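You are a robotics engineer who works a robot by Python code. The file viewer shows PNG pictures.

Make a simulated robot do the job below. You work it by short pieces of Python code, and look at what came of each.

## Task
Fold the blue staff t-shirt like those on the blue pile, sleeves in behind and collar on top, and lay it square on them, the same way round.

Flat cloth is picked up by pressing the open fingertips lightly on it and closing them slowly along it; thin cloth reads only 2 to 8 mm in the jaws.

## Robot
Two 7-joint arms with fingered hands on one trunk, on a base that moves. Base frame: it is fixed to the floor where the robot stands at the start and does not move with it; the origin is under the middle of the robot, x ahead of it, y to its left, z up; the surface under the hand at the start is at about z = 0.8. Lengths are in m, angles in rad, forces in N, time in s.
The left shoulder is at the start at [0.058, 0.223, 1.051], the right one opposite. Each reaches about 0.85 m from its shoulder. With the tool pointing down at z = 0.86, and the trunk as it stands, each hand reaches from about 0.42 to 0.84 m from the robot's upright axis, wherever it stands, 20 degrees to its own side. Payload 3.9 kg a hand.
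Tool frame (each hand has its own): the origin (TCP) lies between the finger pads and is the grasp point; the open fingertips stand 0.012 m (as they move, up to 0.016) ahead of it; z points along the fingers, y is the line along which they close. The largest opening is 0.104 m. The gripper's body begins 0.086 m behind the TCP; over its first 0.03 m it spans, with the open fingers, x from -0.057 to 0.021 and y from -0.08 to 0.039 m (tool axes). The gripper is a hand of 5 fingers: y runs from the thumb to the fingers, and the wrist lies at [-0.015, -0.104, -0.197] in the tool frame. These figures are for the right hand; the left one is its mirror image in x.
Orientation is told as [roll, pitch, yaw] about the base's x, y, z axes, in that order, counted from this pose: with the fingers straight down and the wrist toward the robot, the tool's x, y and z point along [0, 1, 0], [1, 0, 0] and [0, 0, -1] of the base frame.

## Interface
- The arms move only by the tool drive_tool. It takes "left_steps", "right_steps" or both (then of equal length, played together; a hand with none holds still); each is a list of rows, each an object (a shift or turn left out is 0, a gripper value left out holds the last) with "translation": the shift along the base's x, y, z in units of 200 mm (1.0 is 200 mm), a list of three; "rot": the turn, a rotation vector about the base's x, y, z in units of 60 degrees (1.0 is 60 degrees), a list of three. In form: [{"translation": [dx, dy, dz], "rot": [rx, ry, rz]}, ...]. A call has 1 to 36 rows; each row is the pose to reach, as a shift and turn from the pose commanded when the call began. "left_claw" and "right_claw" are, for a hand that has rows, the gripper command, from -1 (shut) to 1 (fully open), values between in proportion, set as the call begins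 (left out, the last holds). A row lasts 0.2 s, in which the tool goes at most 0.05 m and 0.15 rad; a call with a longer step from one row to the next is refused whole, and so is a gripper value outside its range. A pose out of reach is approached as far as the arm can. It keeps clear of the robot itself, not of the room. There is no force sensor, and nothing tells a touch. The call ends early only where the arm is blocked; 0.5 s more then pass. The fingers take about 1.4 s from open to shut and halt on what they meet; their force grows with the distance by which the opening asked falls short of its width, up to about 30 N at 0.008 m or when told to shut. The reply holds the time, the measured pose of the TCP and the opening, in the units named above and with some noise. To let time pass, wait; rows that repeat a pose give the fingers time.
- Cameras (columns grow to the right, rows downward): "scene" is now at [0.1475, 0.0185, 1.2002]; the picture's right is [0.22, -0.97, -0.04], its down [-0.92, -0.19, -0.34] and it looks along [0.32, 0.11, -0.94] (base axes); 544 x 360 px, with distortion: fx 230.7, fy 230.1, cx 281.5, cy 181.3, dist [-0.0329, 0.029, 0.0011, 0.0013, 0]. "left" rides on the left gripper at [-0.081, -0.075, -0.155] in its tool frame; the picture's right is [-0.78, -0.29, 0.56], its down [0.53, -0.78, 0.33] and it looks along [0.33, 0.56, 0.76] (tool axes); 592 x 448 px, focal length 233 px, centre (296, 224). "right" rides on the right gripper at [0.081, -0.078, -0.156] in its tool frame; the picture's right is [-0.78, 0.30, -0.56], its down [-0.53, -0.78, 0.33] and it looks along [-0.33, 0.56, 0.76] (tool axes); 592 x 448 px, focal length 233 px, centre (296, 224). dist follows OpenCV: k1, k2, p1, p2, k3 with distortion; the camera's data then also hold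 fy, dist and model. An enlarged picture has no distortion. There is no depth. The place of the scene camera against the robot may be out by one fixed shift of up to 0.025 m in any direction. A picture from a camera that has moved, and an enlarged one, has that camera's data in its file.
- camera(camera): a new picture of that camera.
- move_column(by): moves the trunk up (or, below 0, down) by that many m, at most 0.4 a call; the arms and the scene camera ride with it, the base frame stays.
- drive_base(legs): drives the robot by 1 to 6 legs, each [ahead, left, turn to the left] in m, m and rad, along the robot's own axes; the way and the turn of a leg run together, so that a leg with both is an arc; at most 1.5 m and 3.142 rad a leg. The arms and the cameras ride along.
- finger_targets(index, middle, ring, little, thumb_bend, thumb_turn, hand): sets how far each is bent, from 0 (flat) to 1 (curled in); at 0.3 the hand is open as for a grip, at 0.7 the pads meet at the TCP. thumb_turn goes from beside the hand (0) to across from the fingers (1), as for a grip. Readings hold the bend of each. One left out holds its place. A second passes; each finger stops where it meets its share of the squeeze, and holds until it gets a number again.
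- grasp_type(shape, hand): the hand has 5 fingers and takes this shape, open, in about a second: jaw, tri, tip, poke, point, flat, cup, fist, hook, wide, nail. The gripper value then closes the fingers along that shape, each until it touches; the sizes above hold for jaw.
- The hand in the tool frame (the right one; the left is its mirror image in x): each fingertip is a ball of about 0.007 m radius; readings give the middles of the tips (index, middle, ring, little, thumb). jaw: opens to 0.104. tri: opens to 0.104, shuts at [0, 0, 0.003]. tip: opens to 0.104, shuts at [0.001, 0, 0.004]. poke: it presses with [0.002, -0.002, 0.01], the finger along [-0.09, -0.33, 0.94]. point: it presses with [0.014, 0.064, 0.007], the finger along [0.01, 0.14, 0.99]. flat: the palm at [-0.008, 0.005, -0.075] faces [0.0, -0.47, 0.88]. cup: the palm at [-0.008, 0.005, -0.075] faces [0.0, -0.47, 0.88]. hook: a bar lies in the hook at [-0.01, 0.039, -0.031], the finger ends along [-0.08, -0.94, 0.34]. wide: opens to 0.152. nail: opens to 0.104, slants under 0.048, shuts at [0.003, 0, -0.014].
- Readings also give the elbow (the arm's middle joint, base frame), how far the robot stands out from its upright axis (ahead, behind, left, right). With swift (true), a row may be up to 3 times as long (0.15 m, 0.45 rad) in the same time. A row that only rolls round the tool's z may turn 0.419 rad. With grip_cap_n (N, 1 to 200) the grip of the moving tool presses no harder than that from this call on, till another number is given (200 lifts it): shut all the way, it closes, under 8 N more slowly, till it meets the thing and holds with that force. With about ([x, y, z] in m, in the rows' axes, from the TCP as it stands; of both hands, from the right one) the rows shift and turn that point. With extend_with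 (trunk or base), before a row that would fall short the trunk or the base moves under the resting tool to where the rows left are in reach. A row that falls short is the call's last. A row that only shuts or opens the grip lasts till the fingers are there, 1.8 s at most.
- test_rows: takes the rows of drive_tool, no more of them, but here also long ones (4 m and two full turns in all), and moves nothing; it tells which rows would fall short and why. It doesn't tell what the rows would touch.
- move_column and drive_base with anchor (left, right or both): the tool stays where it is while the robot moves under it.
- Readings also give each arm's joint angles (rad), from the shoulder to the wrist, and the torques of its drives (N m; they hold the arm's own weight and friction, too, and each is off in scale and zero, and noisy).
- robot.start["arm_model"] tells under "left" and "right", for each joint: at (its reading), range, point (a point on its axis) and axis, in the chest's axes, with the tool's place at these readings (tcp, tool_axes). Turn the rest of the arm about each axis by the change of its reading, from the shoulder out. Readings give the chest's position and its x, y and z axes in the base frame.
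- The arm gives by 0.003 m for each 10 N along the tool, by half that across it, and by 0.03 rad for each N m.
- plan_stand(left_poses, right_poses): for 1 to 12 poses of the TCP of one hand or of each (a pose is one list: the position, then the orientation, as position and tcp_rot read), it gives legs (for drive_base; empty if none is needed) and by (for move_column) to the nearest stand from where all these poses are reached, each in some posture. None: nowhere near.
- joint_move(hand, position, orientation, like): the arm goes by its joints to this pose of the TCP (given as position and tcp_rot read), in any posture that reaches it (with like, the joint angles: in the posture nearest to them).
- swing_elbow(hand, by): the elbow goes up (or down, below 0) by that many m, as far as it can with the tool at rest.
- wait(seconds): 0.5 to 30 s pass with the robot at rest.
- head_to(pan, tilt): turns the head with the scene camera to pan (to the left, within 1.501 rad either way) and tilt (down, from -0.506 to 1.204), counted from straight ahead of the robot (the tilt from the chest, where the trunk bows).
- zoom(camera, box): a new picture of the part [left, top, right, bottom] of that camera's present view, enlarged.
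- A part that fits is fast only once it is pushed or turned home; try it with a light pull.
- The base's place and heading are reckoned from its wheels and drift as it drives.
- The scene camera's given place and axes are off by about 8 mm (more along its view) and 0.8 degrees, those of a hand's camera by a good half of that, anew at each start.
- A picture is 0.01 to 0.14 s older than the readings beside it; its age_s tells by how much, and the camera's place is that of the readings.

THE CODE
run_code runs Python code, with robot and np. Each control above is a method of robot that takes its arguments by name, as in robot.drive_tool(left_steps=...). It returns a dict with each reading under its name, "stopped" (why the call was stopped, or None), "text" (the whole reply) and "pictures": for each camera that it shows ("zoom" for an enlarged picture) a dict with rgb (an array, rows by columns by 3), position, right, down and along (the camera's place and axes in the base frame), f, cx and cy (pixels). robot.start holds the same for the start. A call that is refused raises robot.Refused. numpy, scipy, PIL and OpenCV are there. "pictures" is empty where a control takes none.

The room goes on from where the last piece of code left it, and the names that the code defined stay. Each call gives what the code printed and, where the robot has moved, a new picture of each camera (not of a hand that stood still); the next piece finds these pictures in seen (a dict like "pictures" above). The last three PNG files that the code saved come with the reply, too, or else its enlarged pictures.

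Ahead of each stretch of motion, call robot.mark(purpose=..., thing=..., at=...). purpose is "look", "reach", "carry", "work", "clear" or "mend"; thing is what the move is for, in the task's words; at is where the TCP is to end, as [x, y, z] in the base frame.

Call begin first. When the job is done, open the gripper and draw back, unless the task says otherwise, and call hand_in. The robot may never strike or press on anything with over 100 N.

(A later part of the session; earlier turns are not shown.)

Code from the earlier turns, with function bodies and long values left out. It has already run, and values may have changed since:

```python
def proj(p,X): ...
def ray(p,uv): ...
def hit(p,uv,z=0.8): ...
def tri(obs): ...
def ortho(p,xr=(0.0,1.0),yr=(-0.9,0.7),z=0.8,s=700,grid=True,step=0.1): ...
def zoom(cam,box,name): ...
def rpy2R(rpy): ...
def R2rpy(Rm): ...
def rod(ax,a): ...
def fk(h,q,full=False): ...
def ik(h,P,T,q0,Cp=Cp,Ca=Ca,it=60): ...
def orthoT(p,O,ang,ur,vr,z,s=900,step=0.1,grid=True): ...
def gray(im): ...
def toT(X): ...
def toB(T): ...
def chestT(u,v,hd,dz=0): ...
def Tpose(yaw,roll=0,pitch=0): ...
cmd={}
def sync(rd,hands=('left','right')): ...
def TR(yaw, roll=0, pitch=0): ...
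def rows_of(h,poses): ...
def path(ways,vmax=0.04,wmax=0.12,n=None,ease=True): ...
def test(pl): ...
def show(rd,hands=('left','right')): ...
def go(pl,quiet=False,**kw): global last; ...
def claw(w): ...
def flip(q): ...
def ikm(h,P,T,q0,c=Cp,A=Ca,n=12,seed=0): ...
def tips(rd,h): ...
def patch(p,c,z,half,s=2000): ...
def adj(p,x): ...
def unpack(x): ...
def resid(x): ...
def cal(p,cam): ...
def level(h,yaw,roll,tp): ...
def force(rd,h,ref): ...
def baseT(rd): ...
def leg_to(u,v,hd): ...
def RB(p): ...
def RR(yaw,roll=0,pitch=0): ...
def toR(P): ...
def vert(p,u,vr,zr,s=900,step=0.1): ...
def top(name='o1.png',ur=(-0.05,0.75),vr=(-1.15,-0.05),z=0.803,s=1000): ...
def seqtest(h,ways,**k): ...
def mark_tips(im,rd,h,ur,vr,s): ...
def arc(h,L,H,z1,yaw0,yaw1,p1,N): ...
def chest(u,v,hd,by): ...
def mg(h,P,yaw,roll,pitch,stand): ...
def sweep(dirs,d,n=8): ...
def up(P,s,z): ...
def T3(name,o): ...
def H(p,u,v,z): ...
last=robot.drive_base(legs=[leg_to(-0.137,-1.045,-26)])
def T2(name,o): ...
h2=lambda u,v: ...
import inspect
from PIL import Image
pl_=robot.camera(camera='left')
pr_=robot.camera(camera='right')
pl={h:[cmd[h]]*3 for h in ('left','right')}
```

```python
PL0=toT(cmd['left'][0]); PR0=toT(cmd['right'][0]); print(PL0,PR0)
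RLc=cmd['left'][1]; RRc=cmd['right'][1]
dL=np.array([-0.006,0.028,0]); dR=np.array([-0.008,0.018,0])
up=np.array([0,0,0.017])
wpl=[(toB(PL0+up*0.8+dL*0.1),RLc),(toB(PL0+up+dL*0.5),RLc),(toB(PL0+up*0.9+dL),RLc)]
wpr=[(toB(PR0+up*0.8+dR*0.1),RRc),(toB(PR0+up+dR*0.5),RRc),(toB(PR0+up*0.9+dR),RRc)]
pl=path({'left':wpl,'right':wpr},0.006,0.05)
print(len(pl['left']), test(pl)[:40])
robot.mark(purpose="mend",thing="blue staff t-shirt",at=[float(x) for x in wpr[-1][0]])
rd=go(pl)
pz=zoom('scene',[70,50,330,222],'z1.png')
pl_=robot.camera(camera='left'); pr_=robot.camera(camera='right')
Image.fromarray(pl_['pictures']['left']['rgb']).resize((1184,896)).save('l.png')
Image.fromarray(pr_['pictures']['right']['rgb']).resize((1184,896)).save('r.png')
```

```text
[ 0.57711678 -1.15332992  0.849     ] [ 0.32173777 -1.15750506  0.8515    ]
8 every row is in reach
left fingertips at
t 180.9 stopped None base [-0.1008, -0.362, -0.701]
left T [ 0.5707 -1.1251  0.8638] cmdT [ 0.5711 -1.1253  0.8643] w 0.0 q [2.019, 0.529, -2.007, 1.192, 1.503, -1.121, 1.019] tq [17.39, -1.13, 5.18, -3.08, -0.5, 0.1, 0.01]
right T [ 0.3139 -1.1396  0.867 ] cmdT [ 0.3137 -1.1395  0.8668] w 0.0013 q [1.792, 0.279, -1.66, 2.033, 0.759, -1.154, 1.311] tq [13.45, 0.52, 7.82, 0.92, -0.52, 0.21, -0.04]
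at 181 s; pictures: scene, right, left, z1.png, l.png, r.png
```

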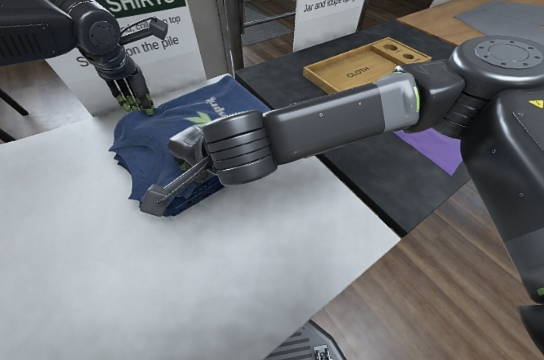

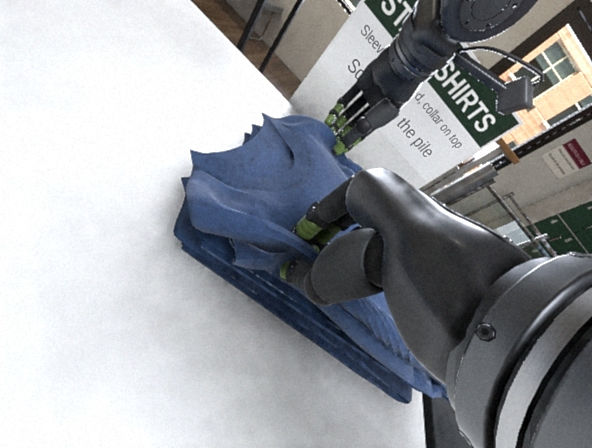

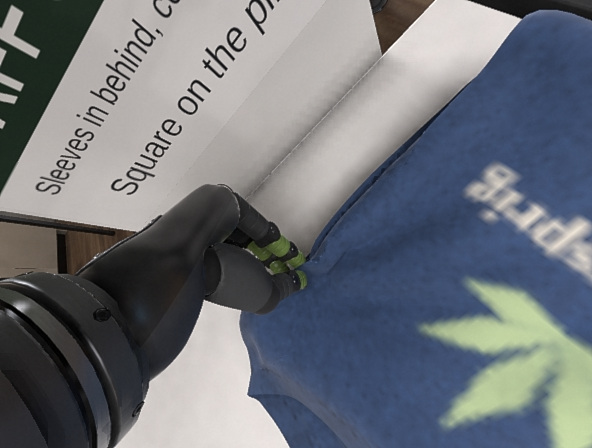

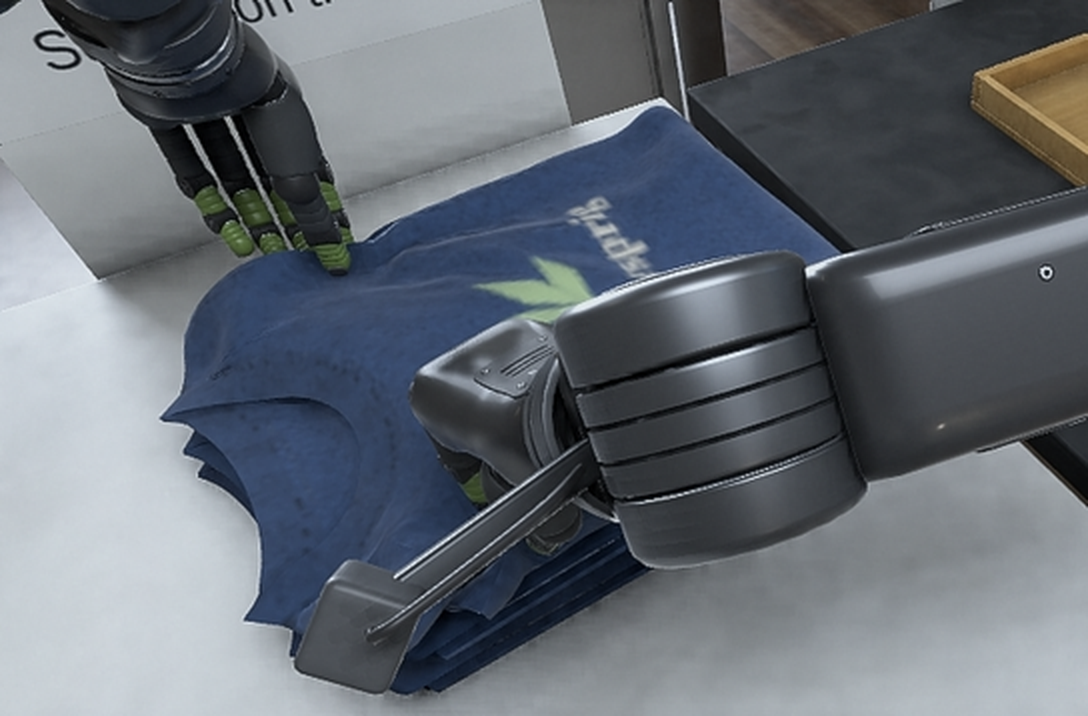

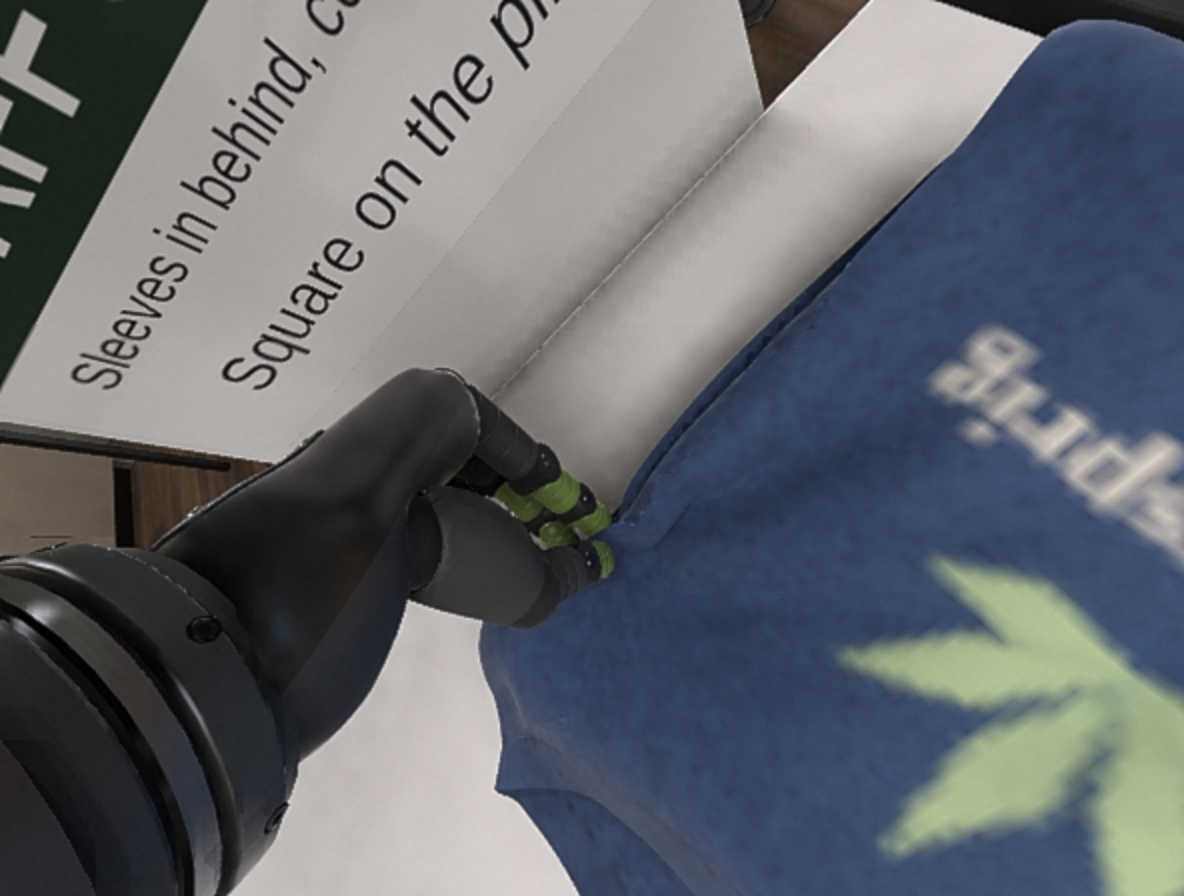

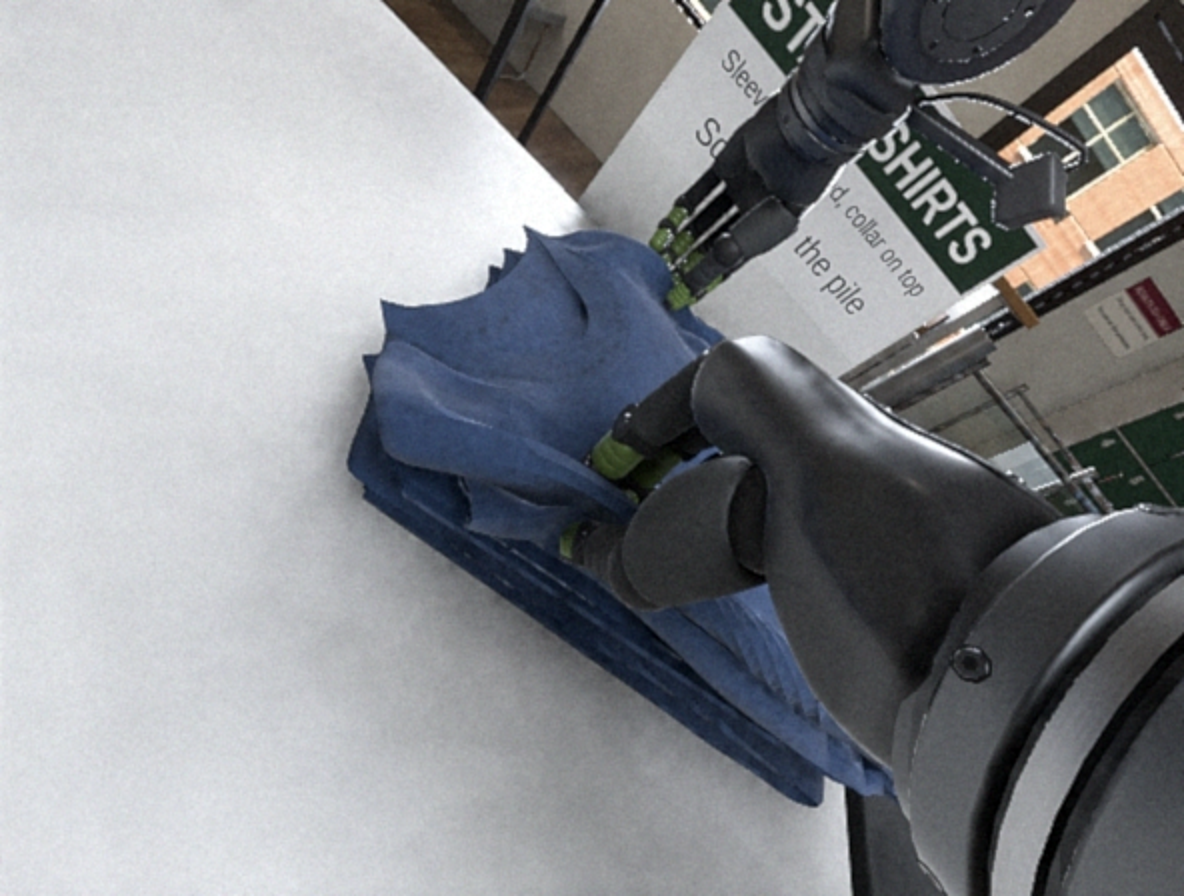

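```python
import inspect
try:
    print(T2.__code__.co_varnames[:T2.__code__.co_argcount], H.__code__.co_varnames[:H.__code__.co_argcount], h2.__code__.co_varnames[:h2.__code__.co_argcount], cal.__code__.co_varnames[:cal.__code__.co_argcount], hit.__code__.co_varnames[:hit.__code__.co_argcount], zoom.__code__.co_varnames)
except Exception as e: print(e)
print(type(pz), pz.keys() if isinstance(pz,dict) else None)
cr=cal(pr_['pictures']['right'],'right'); cl=cal(pl_['pictures']['left'],'left')
print(H(pz,162,417,0.86), H(pz,246,618,0.86), H(pz,660,106,0.845))
T2('far tip',[(pz,(162/2,417/2)),(cr,(527/2,227/2)),(cl,(497/2,790/2))])
T2('near tip',[(pz,(246/2,618/2)),(cr,(381/2,300/2))])
print(H(cl,1090,22,0.845), H(cr,893,797,0.84), H(cr,820,803,0.80))
top('t.png',ur=(0.2,0.7),vr=(-1.5,-0.9),z=0.855,s=1700)
```

```text
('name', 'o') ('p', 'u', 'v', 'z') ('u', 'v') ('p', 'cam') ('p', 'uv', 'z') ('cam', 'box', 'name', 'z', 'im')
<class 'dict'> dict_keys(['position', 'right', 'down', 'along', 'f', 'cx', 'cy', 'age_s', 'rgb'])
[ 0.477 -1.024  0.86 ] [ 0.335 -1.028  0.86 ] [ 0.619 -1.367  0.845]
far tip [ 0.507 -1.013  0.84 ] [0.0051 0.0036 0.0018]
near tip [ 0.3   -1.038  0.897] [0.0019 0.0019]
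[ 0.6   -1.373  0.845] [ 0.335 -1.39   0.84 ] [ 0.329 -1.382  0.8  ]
at 181 s; pictures: t.png
```

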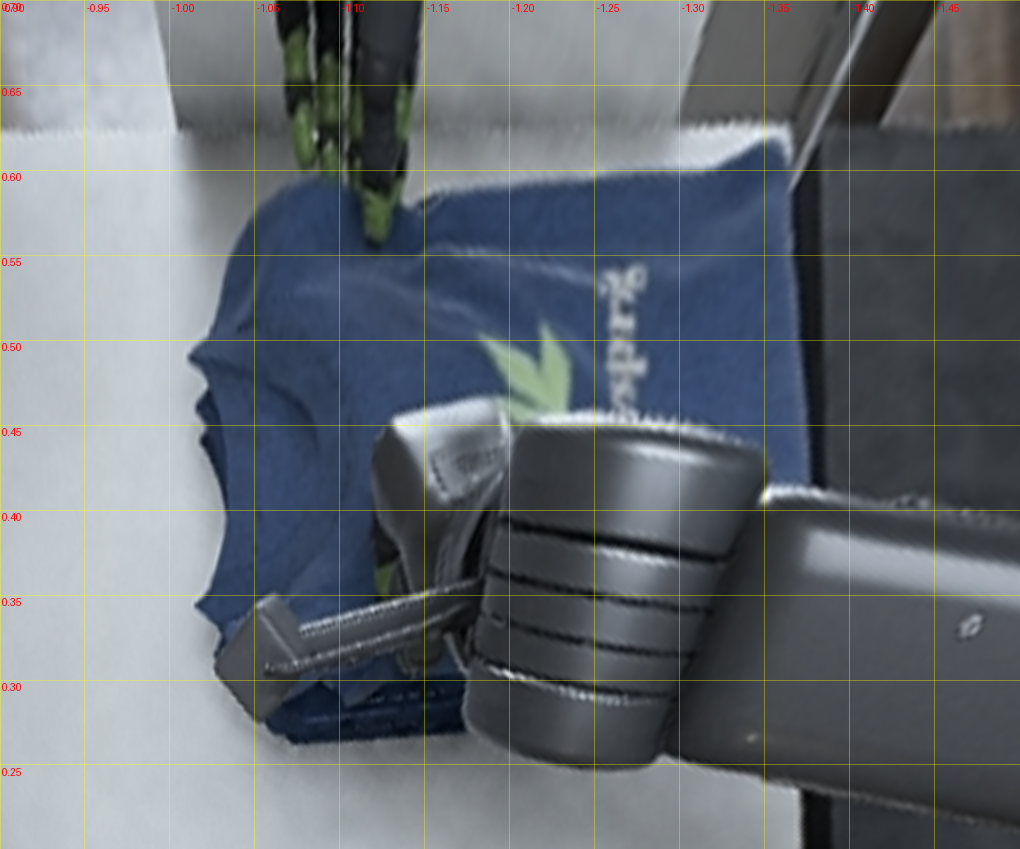

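```python
cz=cal(pz,'scene')
for z in (0.84,0.85,0.86): print(z,H(cz,162,417,z), H(cz,246,618,z), H(cz,660,106,z))
T2('far tip',[(cz,(162/2,417/2)),(cr,(527/2,227/2)),(cl,(497/2,790/2))])
T2('far tip lr',[(cr,(527/2,227/2)),(cl,(497/2,790/2))])
T2('near tip',[(cz,(246/2,618/2)),(cr,(381/2,300/2))])
T2('far fold',[(cz,(660/2,106/2)),(cl,(1075/2,22/2))])
# pile tips
T2('pile far tip',[(cz,(184/2,452/2)),(cr,(505/2,250/2))])
T2('pile near tip bottom',[(cz,(290/2,655/2)),(cr,(364/2,355/2))])
zr=zoom('right',[330,300,490,421],'r.png')
zl=zoom('left',[420,0,592,130],'l.png')
```

```text
0.84 [ 0.509 -1.008  0.84 ] [ 0.357 -1.012  0.84 ] [ 0.638 -1.368  0.84 ]
0.85 [ 0.496 -1.01   0.85 ] [ 0.348 -1.014  0.85 ] [ 0.622 -1.362  0.85 ]
0.86 [ 0.483 -1.013  0.86 ] [ 0.339 -1.017  0.86 ] [ 0.606 -1.355  0.86 ]
far tip [ 0.509 -1.009  0.84 ] [0.0013 0.0009 0.0015]
far tip lr [ 0.509 -1.01   0.84 ] [0.0009 0.0009]
near tip [ 0.35  -1.014  0.848] [0.0002 0.0002]
far fold [ 0.59  -1.349  0.87 ] [0.0004 0.0004]
pile far tip [ 0.503 -1.006  0.819] [0.0005 0.0005]
pile near tip bottom [ 0.355 -1.015  0.805] [0.0005 0.0005]
at 181 s; pictures: r.png, l.png
```

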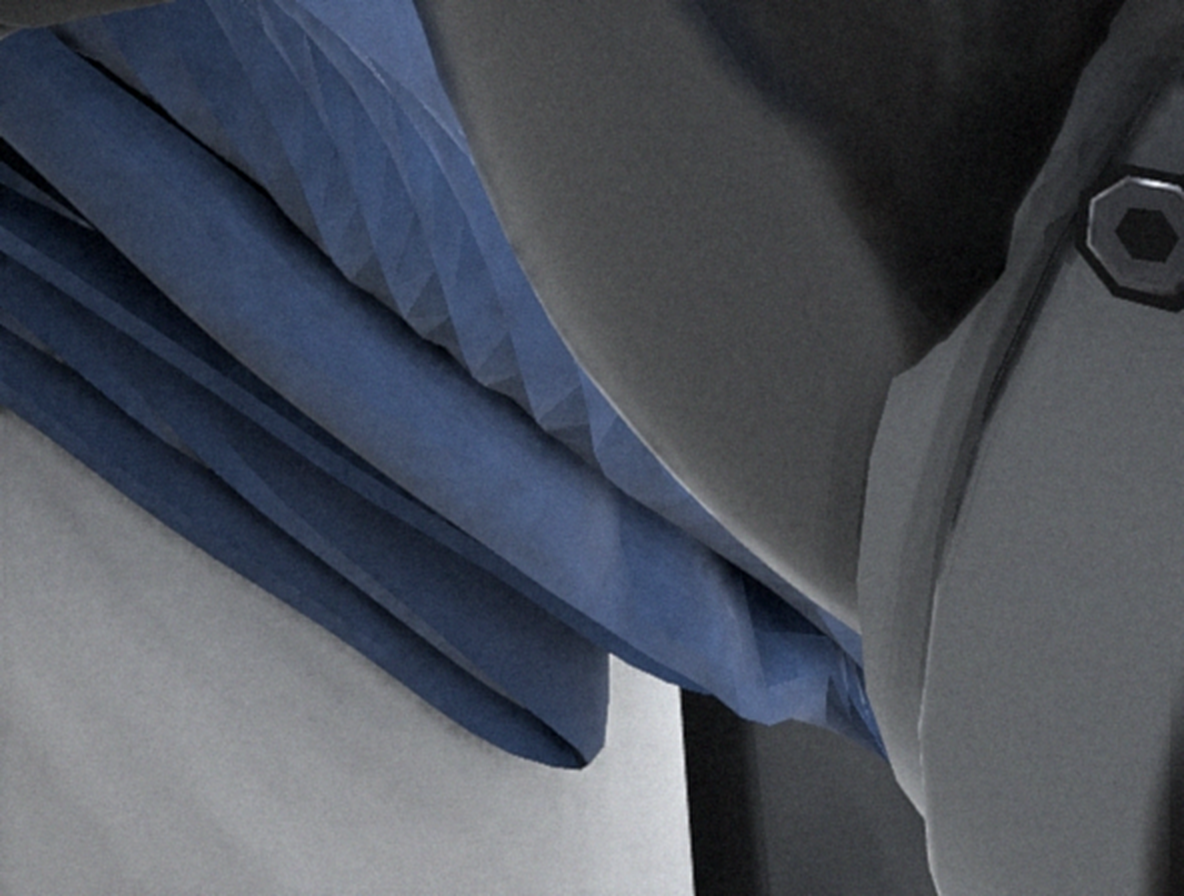

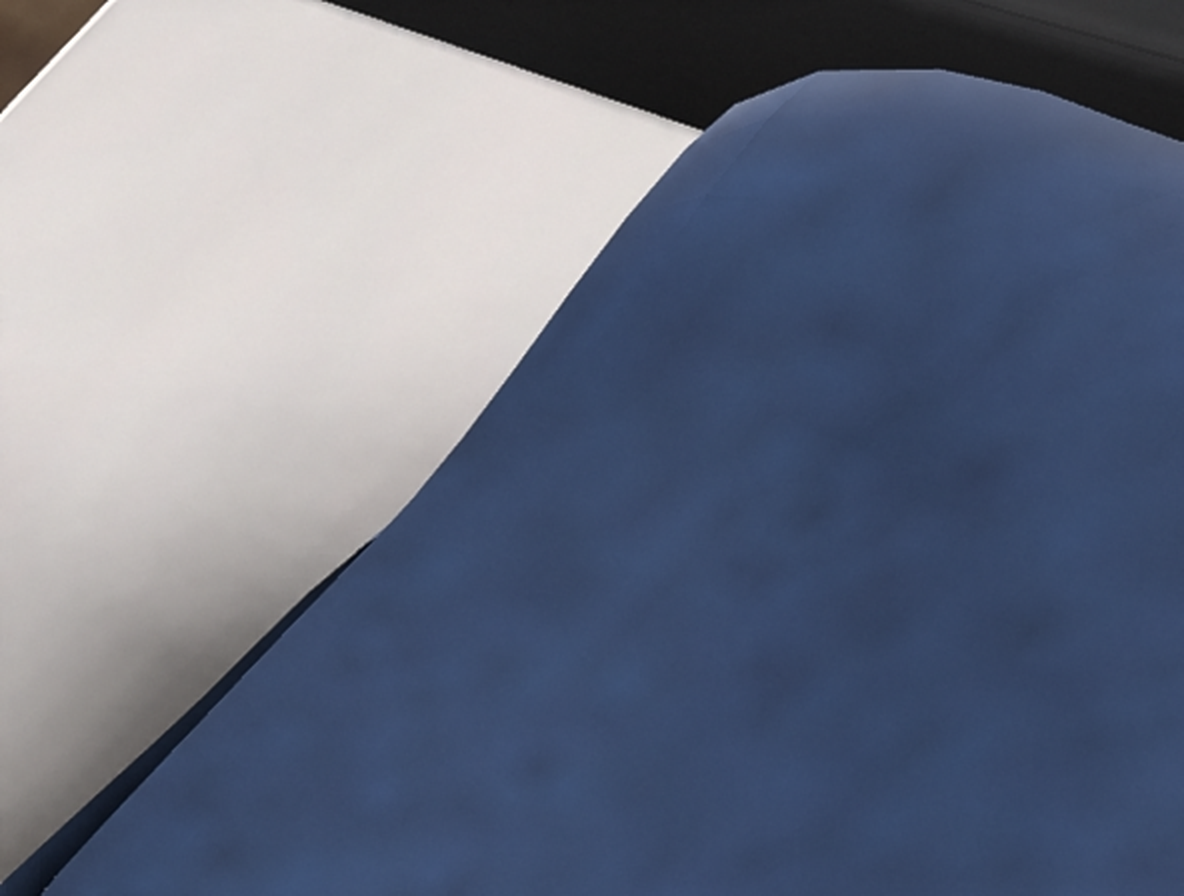

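```python
PL1=toT(cmd['left'][0]); PR1=toT(cmd['right'][0])
PL2=np.array([PL1[0]+0.001,PL1[1]+0.010,0.8545]); PR2=np.array([PR1[0]-0.002,PR1[1]+0.006,0.857])
wpl=[(toB([PL2[0],PL2[1],PL1[2]-0.002]),RLc),(toB(PL2),RLc)]
wpr=[(toB([PR2[0],PR2[1],PR1[2]-0.002]),RRc),(toB(PR2),RRc)]
pl=path({'left':wpl,'right':wpr},0.005,0.05)
robot.mark(purpose="mend",thing="blue staff t-shirt",at=[float(x) for x in wpr[-1][0]])
rd=go(pl)
# open, sweeping outward so that the inner digit stays / goes slightly outward
pl=sweep({'left':1,'right':-1},0.020,n=6)
rd=go(pl,left_claw=claw(0.036),right_claw=claw(0.036))
for h in ('left','right'):
    print(h, np.round([toT(p) for p in tips(last,h)],3))
pz=zoom('scene',[70,50,330,222],'z1.png')
pl_=robot.camera(camera='left'); pr_=robot.camera(camera='right')
Image.fromarray(pl_['pictures']['left']['rgb']).resize((1184,896)).save('l.png')
Image.fromarray(pr_['pictures']['right']['rgb']).resize((1184,896)).save('r.png')
```

```text
t 182.3 stopped None base [-0.1008, -0.362, -0.701]
left T [ 0.5717 -1.1152  0.856 ] cmdT [ 0.5721 -1.1153  0.8545] w 0.0 q [2.007, 0.555, -2.009, 1.21, 1.487, -1.108, 1.019] tq [15.09, -2.53, 4.75, -2.9, -0.1, -0.03, -0.09]
right T [ 0.311  -1.1334  0.8588] cmdT [ 0.3117 -1.1335  0.857 ] w 0.0016 q [1.772, 0.262, -1.669, 2.037, 0.726, -1.164, 1.332] tq [11.87, 0.43, 6.08, 1.17, -0.23, 0.19, -0.02]
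t 183.9 stopped None base [-0.1008, -0.362, -0.701]
left T [ 0.5909 -1.1175  0.8541] cmdT [ 0.5919 -1.1181  0.8545] w 0.039 q [1.972, 0.517, -1.986, 1.091, 1.511, -1.103, 0.937] tq [17.22, -1.48, 4.95, -3.18, -0.46, 0.45, -0.02]
right T [ 0.2921 -1.1371  0.8568] cmdT [ 0.2922 -1.1377  0.857 ] w 0.0378 q [1.765, 0.291, -1.669, 2.11, 0.709, -1.201, 1.36] tq [13.67, 1.1, 7.29, 1.24, -0.52, 0.06, -0.08]
left [[ 0.614 -1.127  0.845]
 [ 0.616 -1.11   0.846]
 [ 0.62  -1.093  0.849]
 [ 0.626 -1.079  0.861]
 [ 0.562 -1.114  0.857]]
right [[ 0.317 -1.126  0.859]
 [ 0.319 -1.143  0.858]
 [ 0.323 -1.158  0.861]
 [ 0.324 -1.173  0.874]
 [ 0.268 -1.142  0.849]]
at 185 s; pictures: scene, right, left, z1.png, l.png, r.png
```

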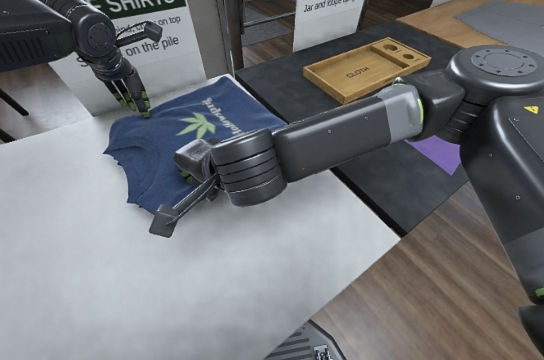

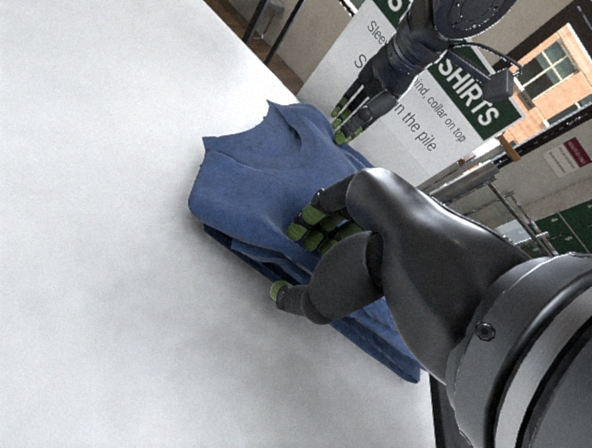

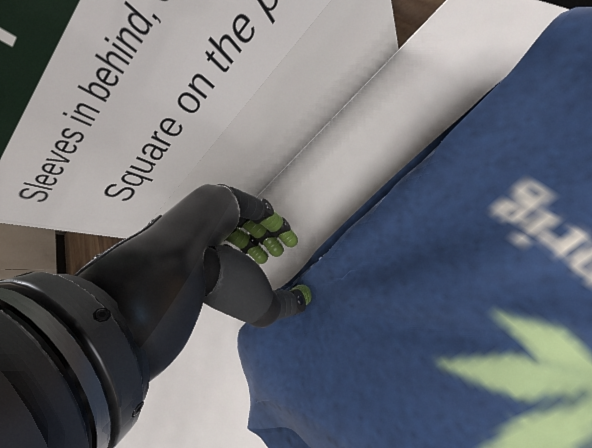

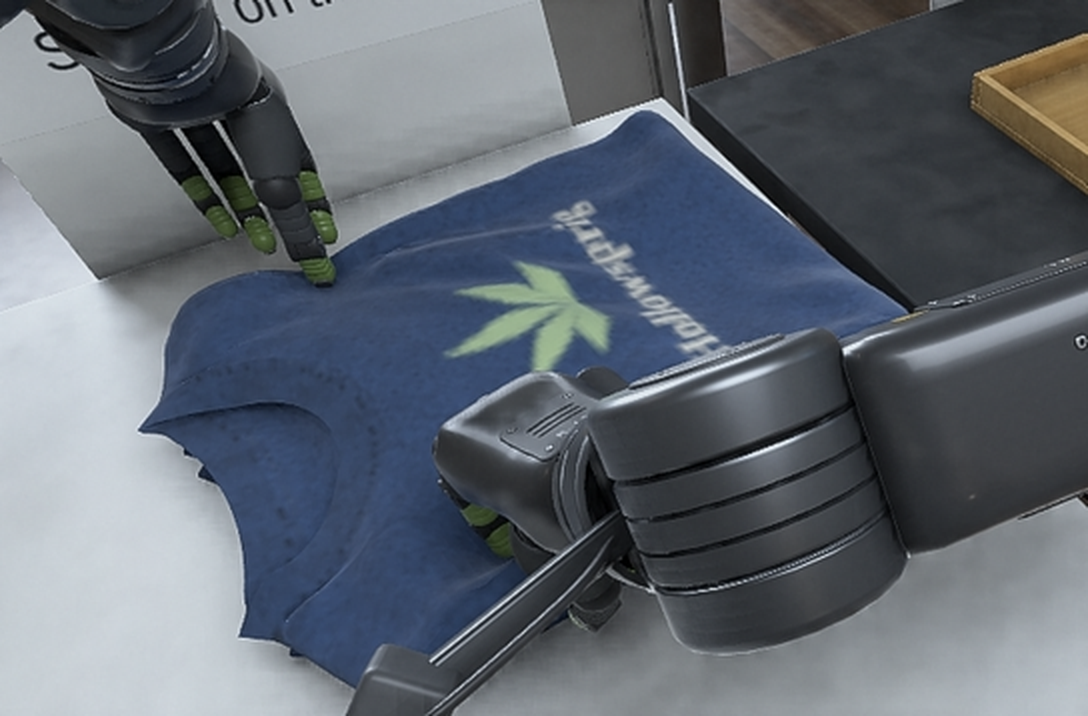

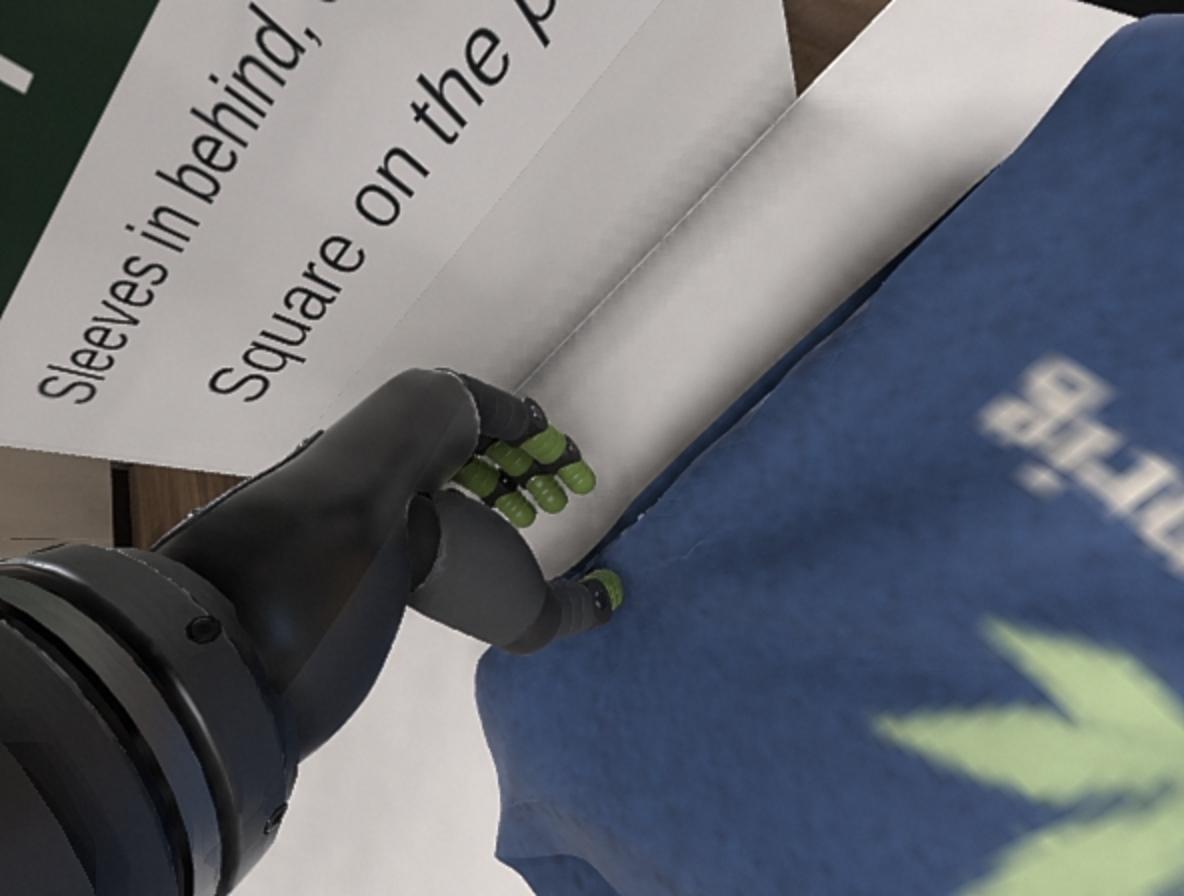

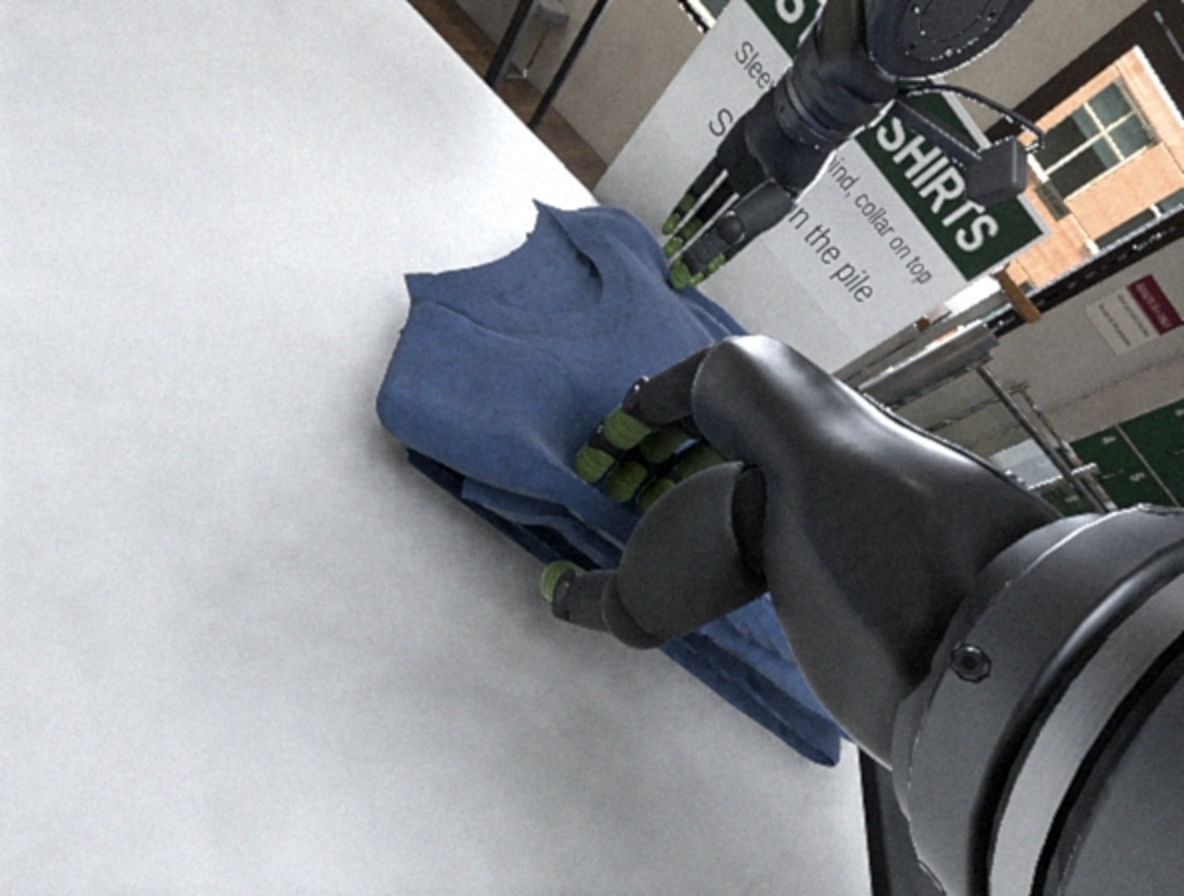

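```python
PL3=toT(cmd['left'][0]); PR3=toT(cmd['right'][0])
def plan_out(pL,RL,pR,RR):
    wpl=[(toB(PL3+[0.004,0,0.025]),RLc),(toB(PL3+[0,0.02,0.08]),RLc),(toB(pL),RL)]
    wpr=[(toB(PR3+[-0.004,0,0.025]),RRc),(toB(PR3+[-0.02,-0.01,0.08]),RRc),(toB(pR),RR)]
    return path({'left':wpl,'right':wpr},0.03,0.1)
for pL,RL,pR,RR in [((0.45,-0.84,0.97),TR(-8,0,0),(0.17,-1.28,0.96),TR(0,0,-12)),
                    ((0.45,-0.84,0.97),TR(-8,0,0),(0.17,-1.33,0.96),TR(-5,0,-12)),
                    ((0.45,-0.84,0.97),TR(-8,0,0),(0.15,-1.36,0.96),TR(-10,0,-15))]:
    pl=plan_out(pL,RL,pR,RR); t=test(pl); print(len(pl['left']), t[:400].split('\n')[0])
```

```text
14 right hand would fall short: row 13, 14 (row 13: joint 4 at its end (1 is at the shoulder); short by 0.007 m and 0.0 rad; the last pose is in reach with the trunk moved by -0.05 m; with extend_with the robot looks for a place from which the rows are in reach)
14 every row is in reach
14 right hand would fall short: row 11, 12, 13, 14 (row 11: joint 4 at its end (1 is at the shoulder); short by 0.011 m and 0.017 rad; the last pose is in reach with the trunk moved by -0.1 m; with extend_with the robot looks for a place from which the rows are in reach)
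at 185 s; pictures: scene
```

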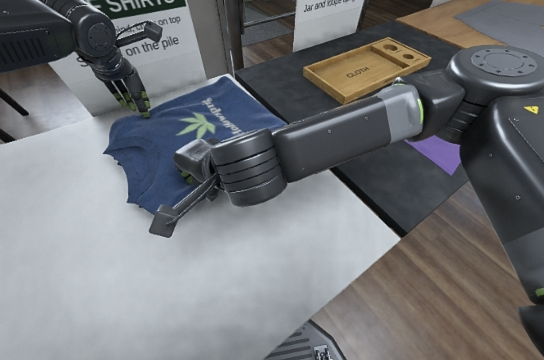

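```python
best=None
for pR,RR in [((0.17,-1.47,0.97),TR(-25,0,-10)),((0.19,-1.46,0.97),TR(-20,0,-10)),((0.17,-1.33,0.96),TR(-5,0,-12))]:
    pl=plan_out((0.45,-0.84,0.97),TR(-8,0,0),pR,RR); t=test(pl); print(pR,len(pl['left']), t[:200].split('\n')[0])
    if 'short' not in t: best=(pR,RR); break
pR,RR=best
robot.mark(purpose="clear",thing="blue staff t-shirt",at=[float(x) for x in toB(pR)])
pl=path({'left':[(toB(PL3+[0.004,0,0.035]),RLc)],'right':[(toB(PR3+[-0.004,0,0.035]),RRc)]},0.015,0.1)
rd=go(pl,quiet=True)
pl=path({'left':[(toB(PL3+[0,0.02,0.08]),RLc),(toB((0.45,-0.84,0.97)),TR(-8,0,0))],'right':[(toB(PR3+[-0.02,-0.02,0.08]),RRc),(toB(pR),RR)]},0.035,0.1)
t=test(pl); print(t[:200].split('\n')[0])
if 'short' not in t:
    rd=go(pl,left_claw=1,right_claw=1)
pz=zoom('scene',[70,50,330,222],'z1.png')
top('t.png',ur=(0.2,0.7),vr=(-1.5,-0.9),z=0.85,s=1700)
```

```text
(0.17, -1.47, 0.97) 16 every row is in reach
every row is in reach
t 189.0 stopped None base [-0.1008, -0.362, -0.701]
left T [ 0.449  -0.8401  0.9696] cmdT [ 0.45 -0.84  0.97] w 0.0957 q [2.503, 1.539, -1.944, 2.066, 1.3, -1.468, 0.815] tq [6.29, -10.49, 5.98, -2.27, -0.39, 0.39, 0.02]
right T [ 0.1697 -1.4699  0.9702] cmdT [ 0.17 -1.47  0.97] w 0.0979 q [1.988, 1.239, -1.464, 2.313, 1.145, -1.37, 1.089] tq [9.19, -2.08, 6.58, -0.17, -0.74, 0.21, 0.0]
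at 191 s; pictures: scene, right, left, z1.png, t.png
```

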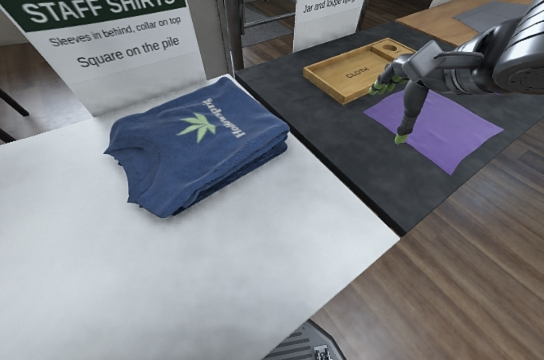

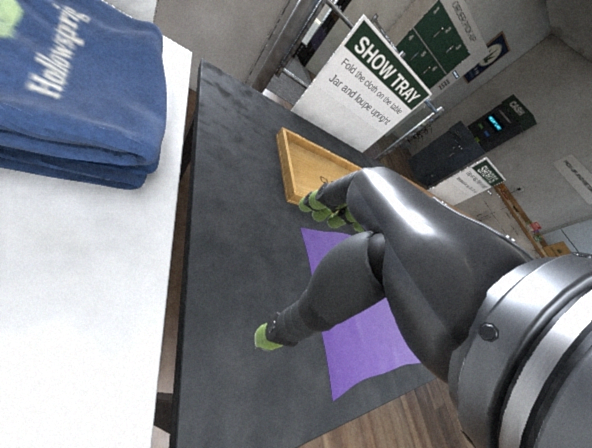

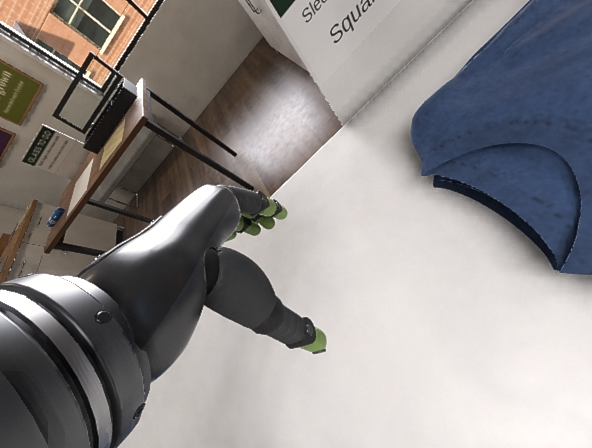

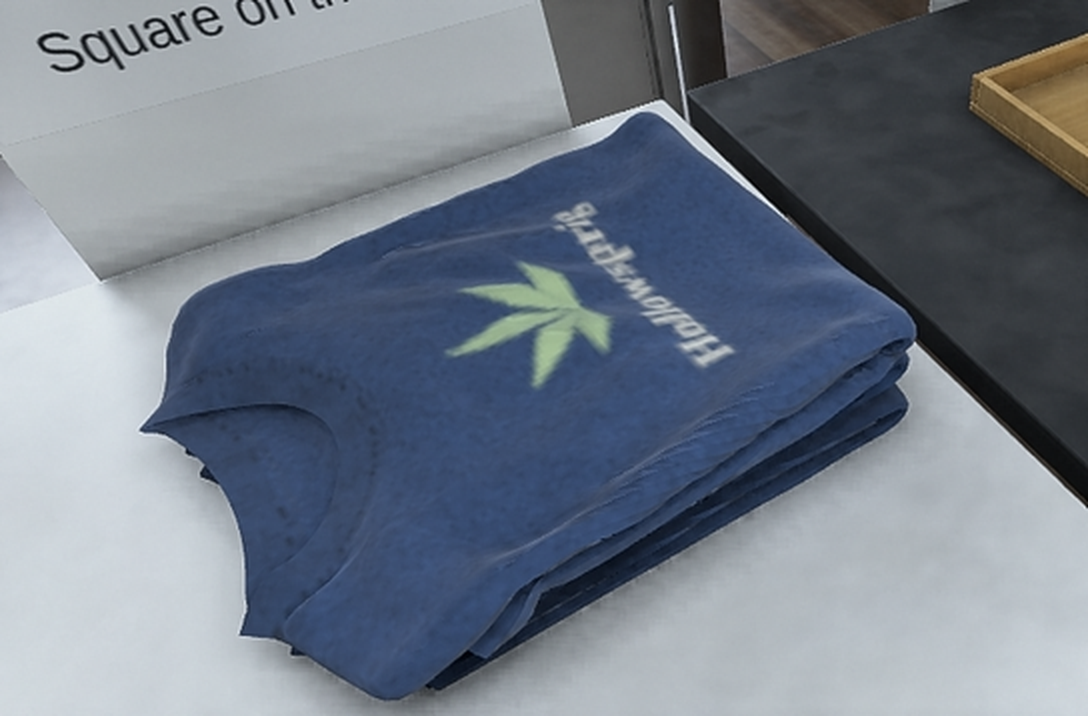

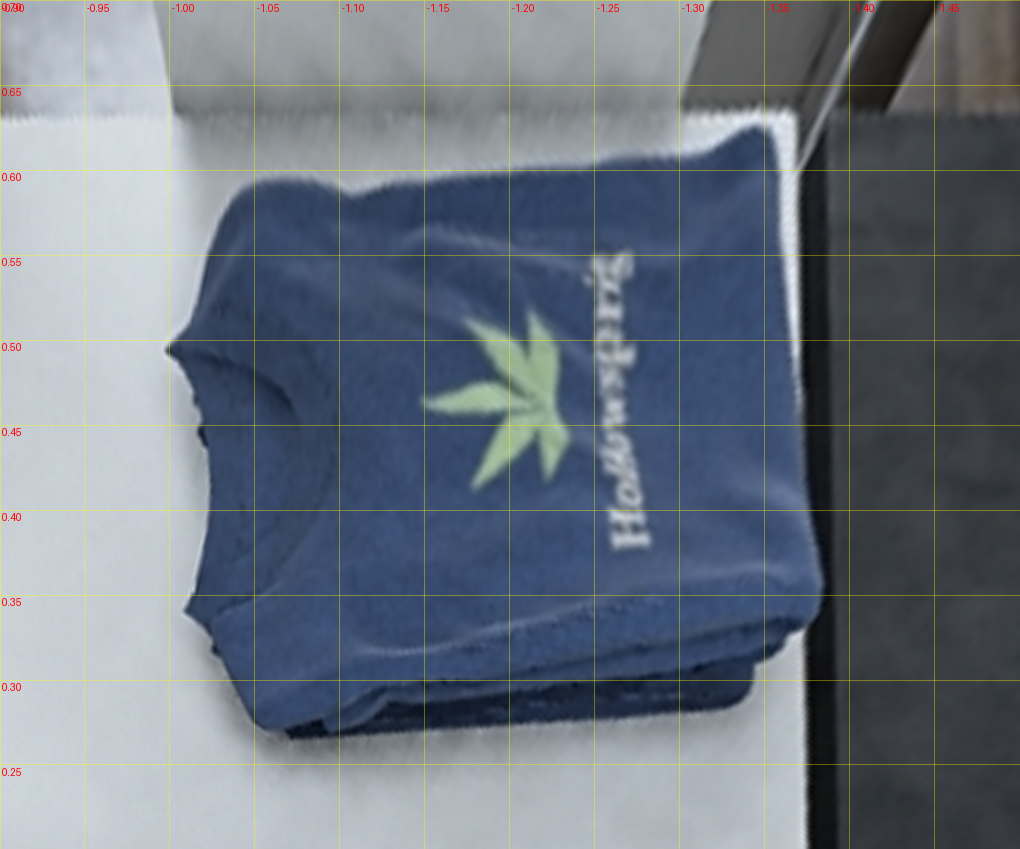

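```python
cz=cal(pz,'scene')
cl=cal(seen['left'],'left'); cr=cal(seen['right'],'right')
T2('far tip',[(cz,(139/2,431/2)),(cl,(422,176))])
T2('near tip',[(cz,(240/2,636/2)),(cl,(561,272))])
print('shoulders',H(cz,200,292,0.845),H(cz,392,698,0.842))
T2('near fold',[(cz,(914/2,332/2)),(cr,(159,160))])
T2('far fold',[(cz,(645/2,112/2)),(cr,(158,27))])
T2('pile near fold bottom',[(cz,(905/2,412/2)),(cr,(143,186))])
zr=zoom('right',[0,0,270,204],'r.png')
zl=zoom('left',[330,60,592,290],'l.png')
zs=zoom('scene',[150,110,300,222],'z2.png')
```

```text
far tip [ 0.507 -0.994  0.839] [0.0002 0.0002]
near tip [ 0.355 -1.004  0.832] [0.0004 0.0004]
shoulders [ 0.596 -1.048  0.845] [ 0.277 -1.053  0.842]
near fold [ 0.336 -1.378  0.85 ] [0.0006 0.0006]
far fold [ 0.603 -1.343  0.863] [0.0008 0.0008]
pile near fold bottom [ 0.33  -1.369  0.795] [0.0019 0.0019]
at 195 s; pictures: r.png, l.png, z2.png
```

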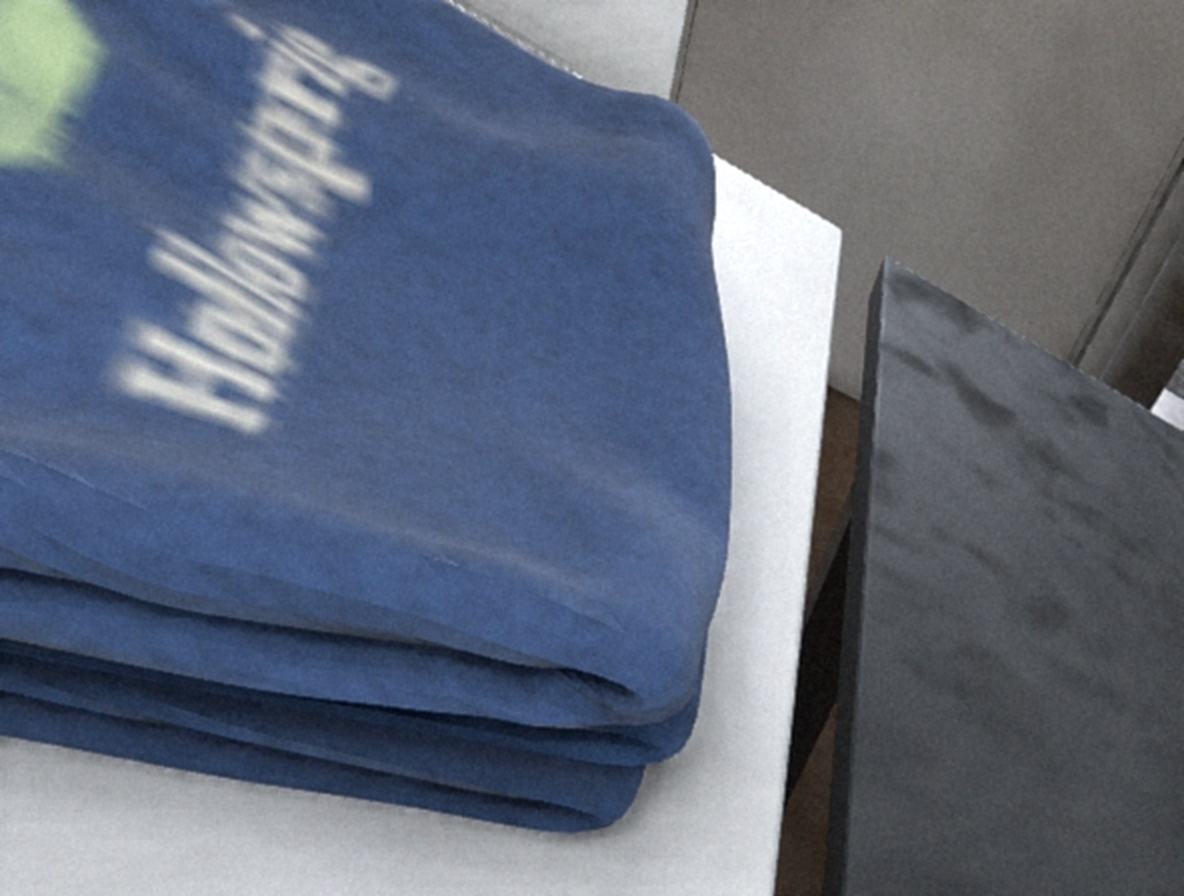

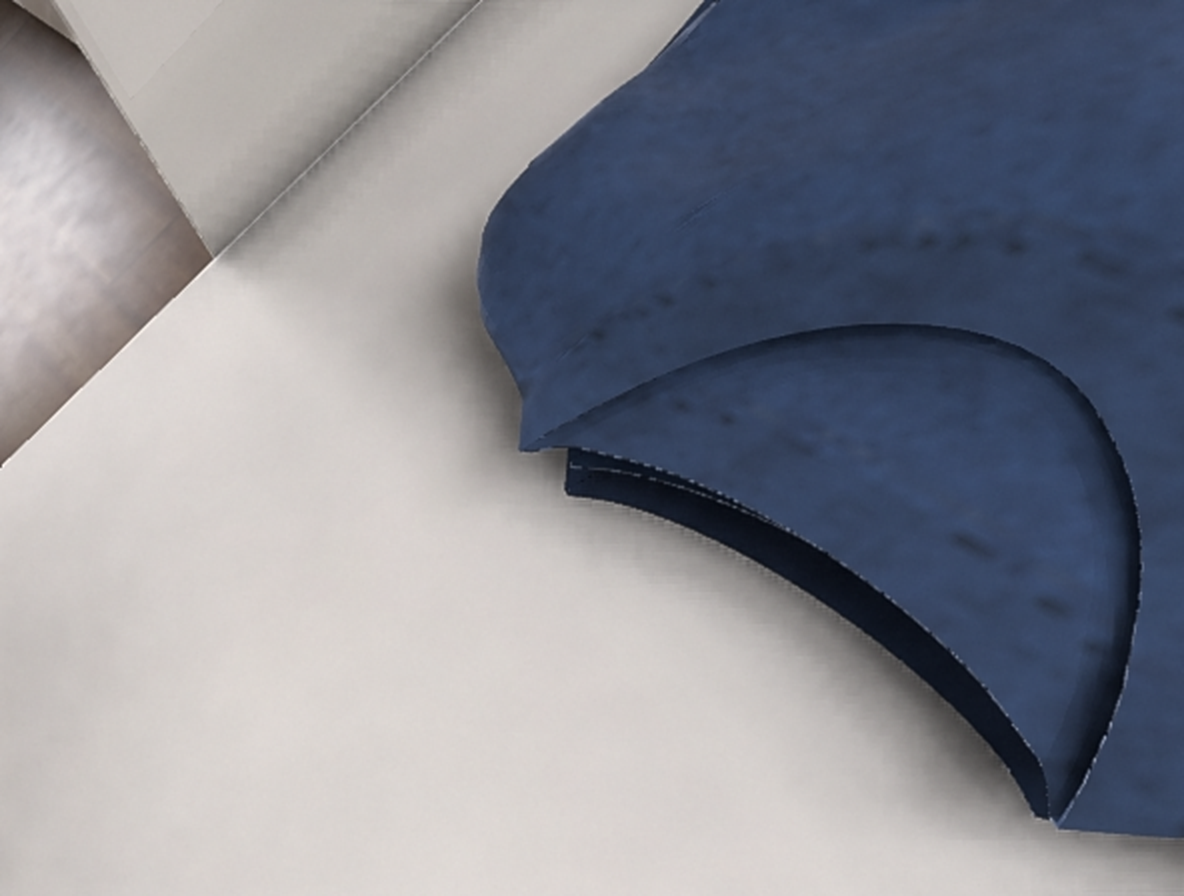

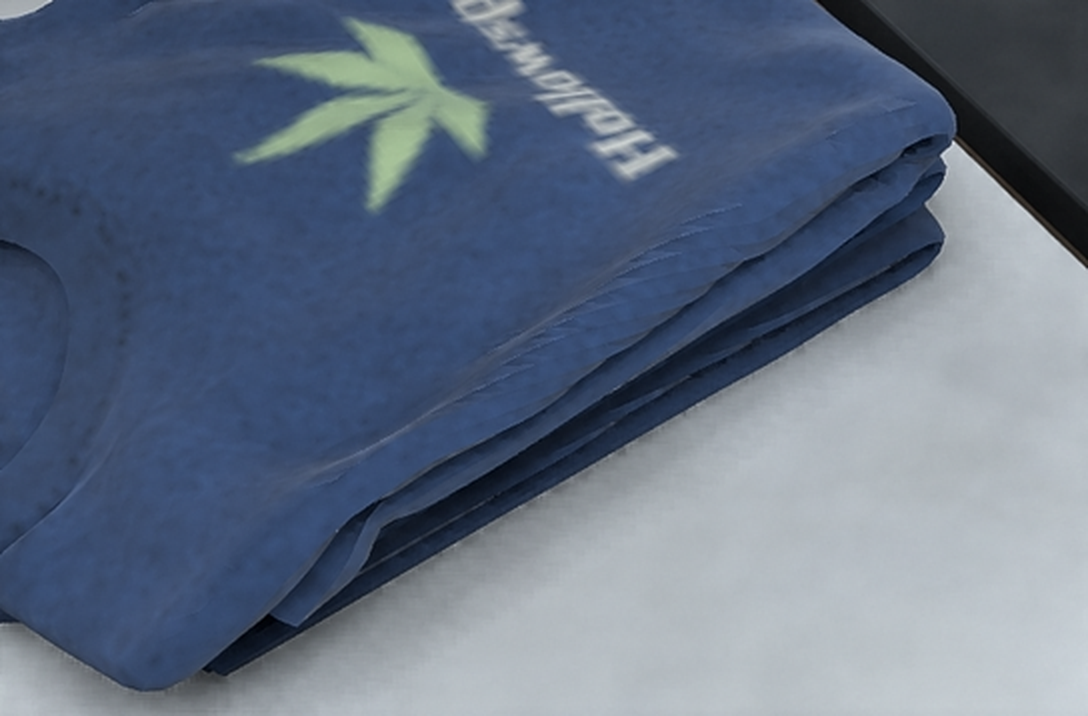

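Request:
hand_in()

```text
Handed in.
```

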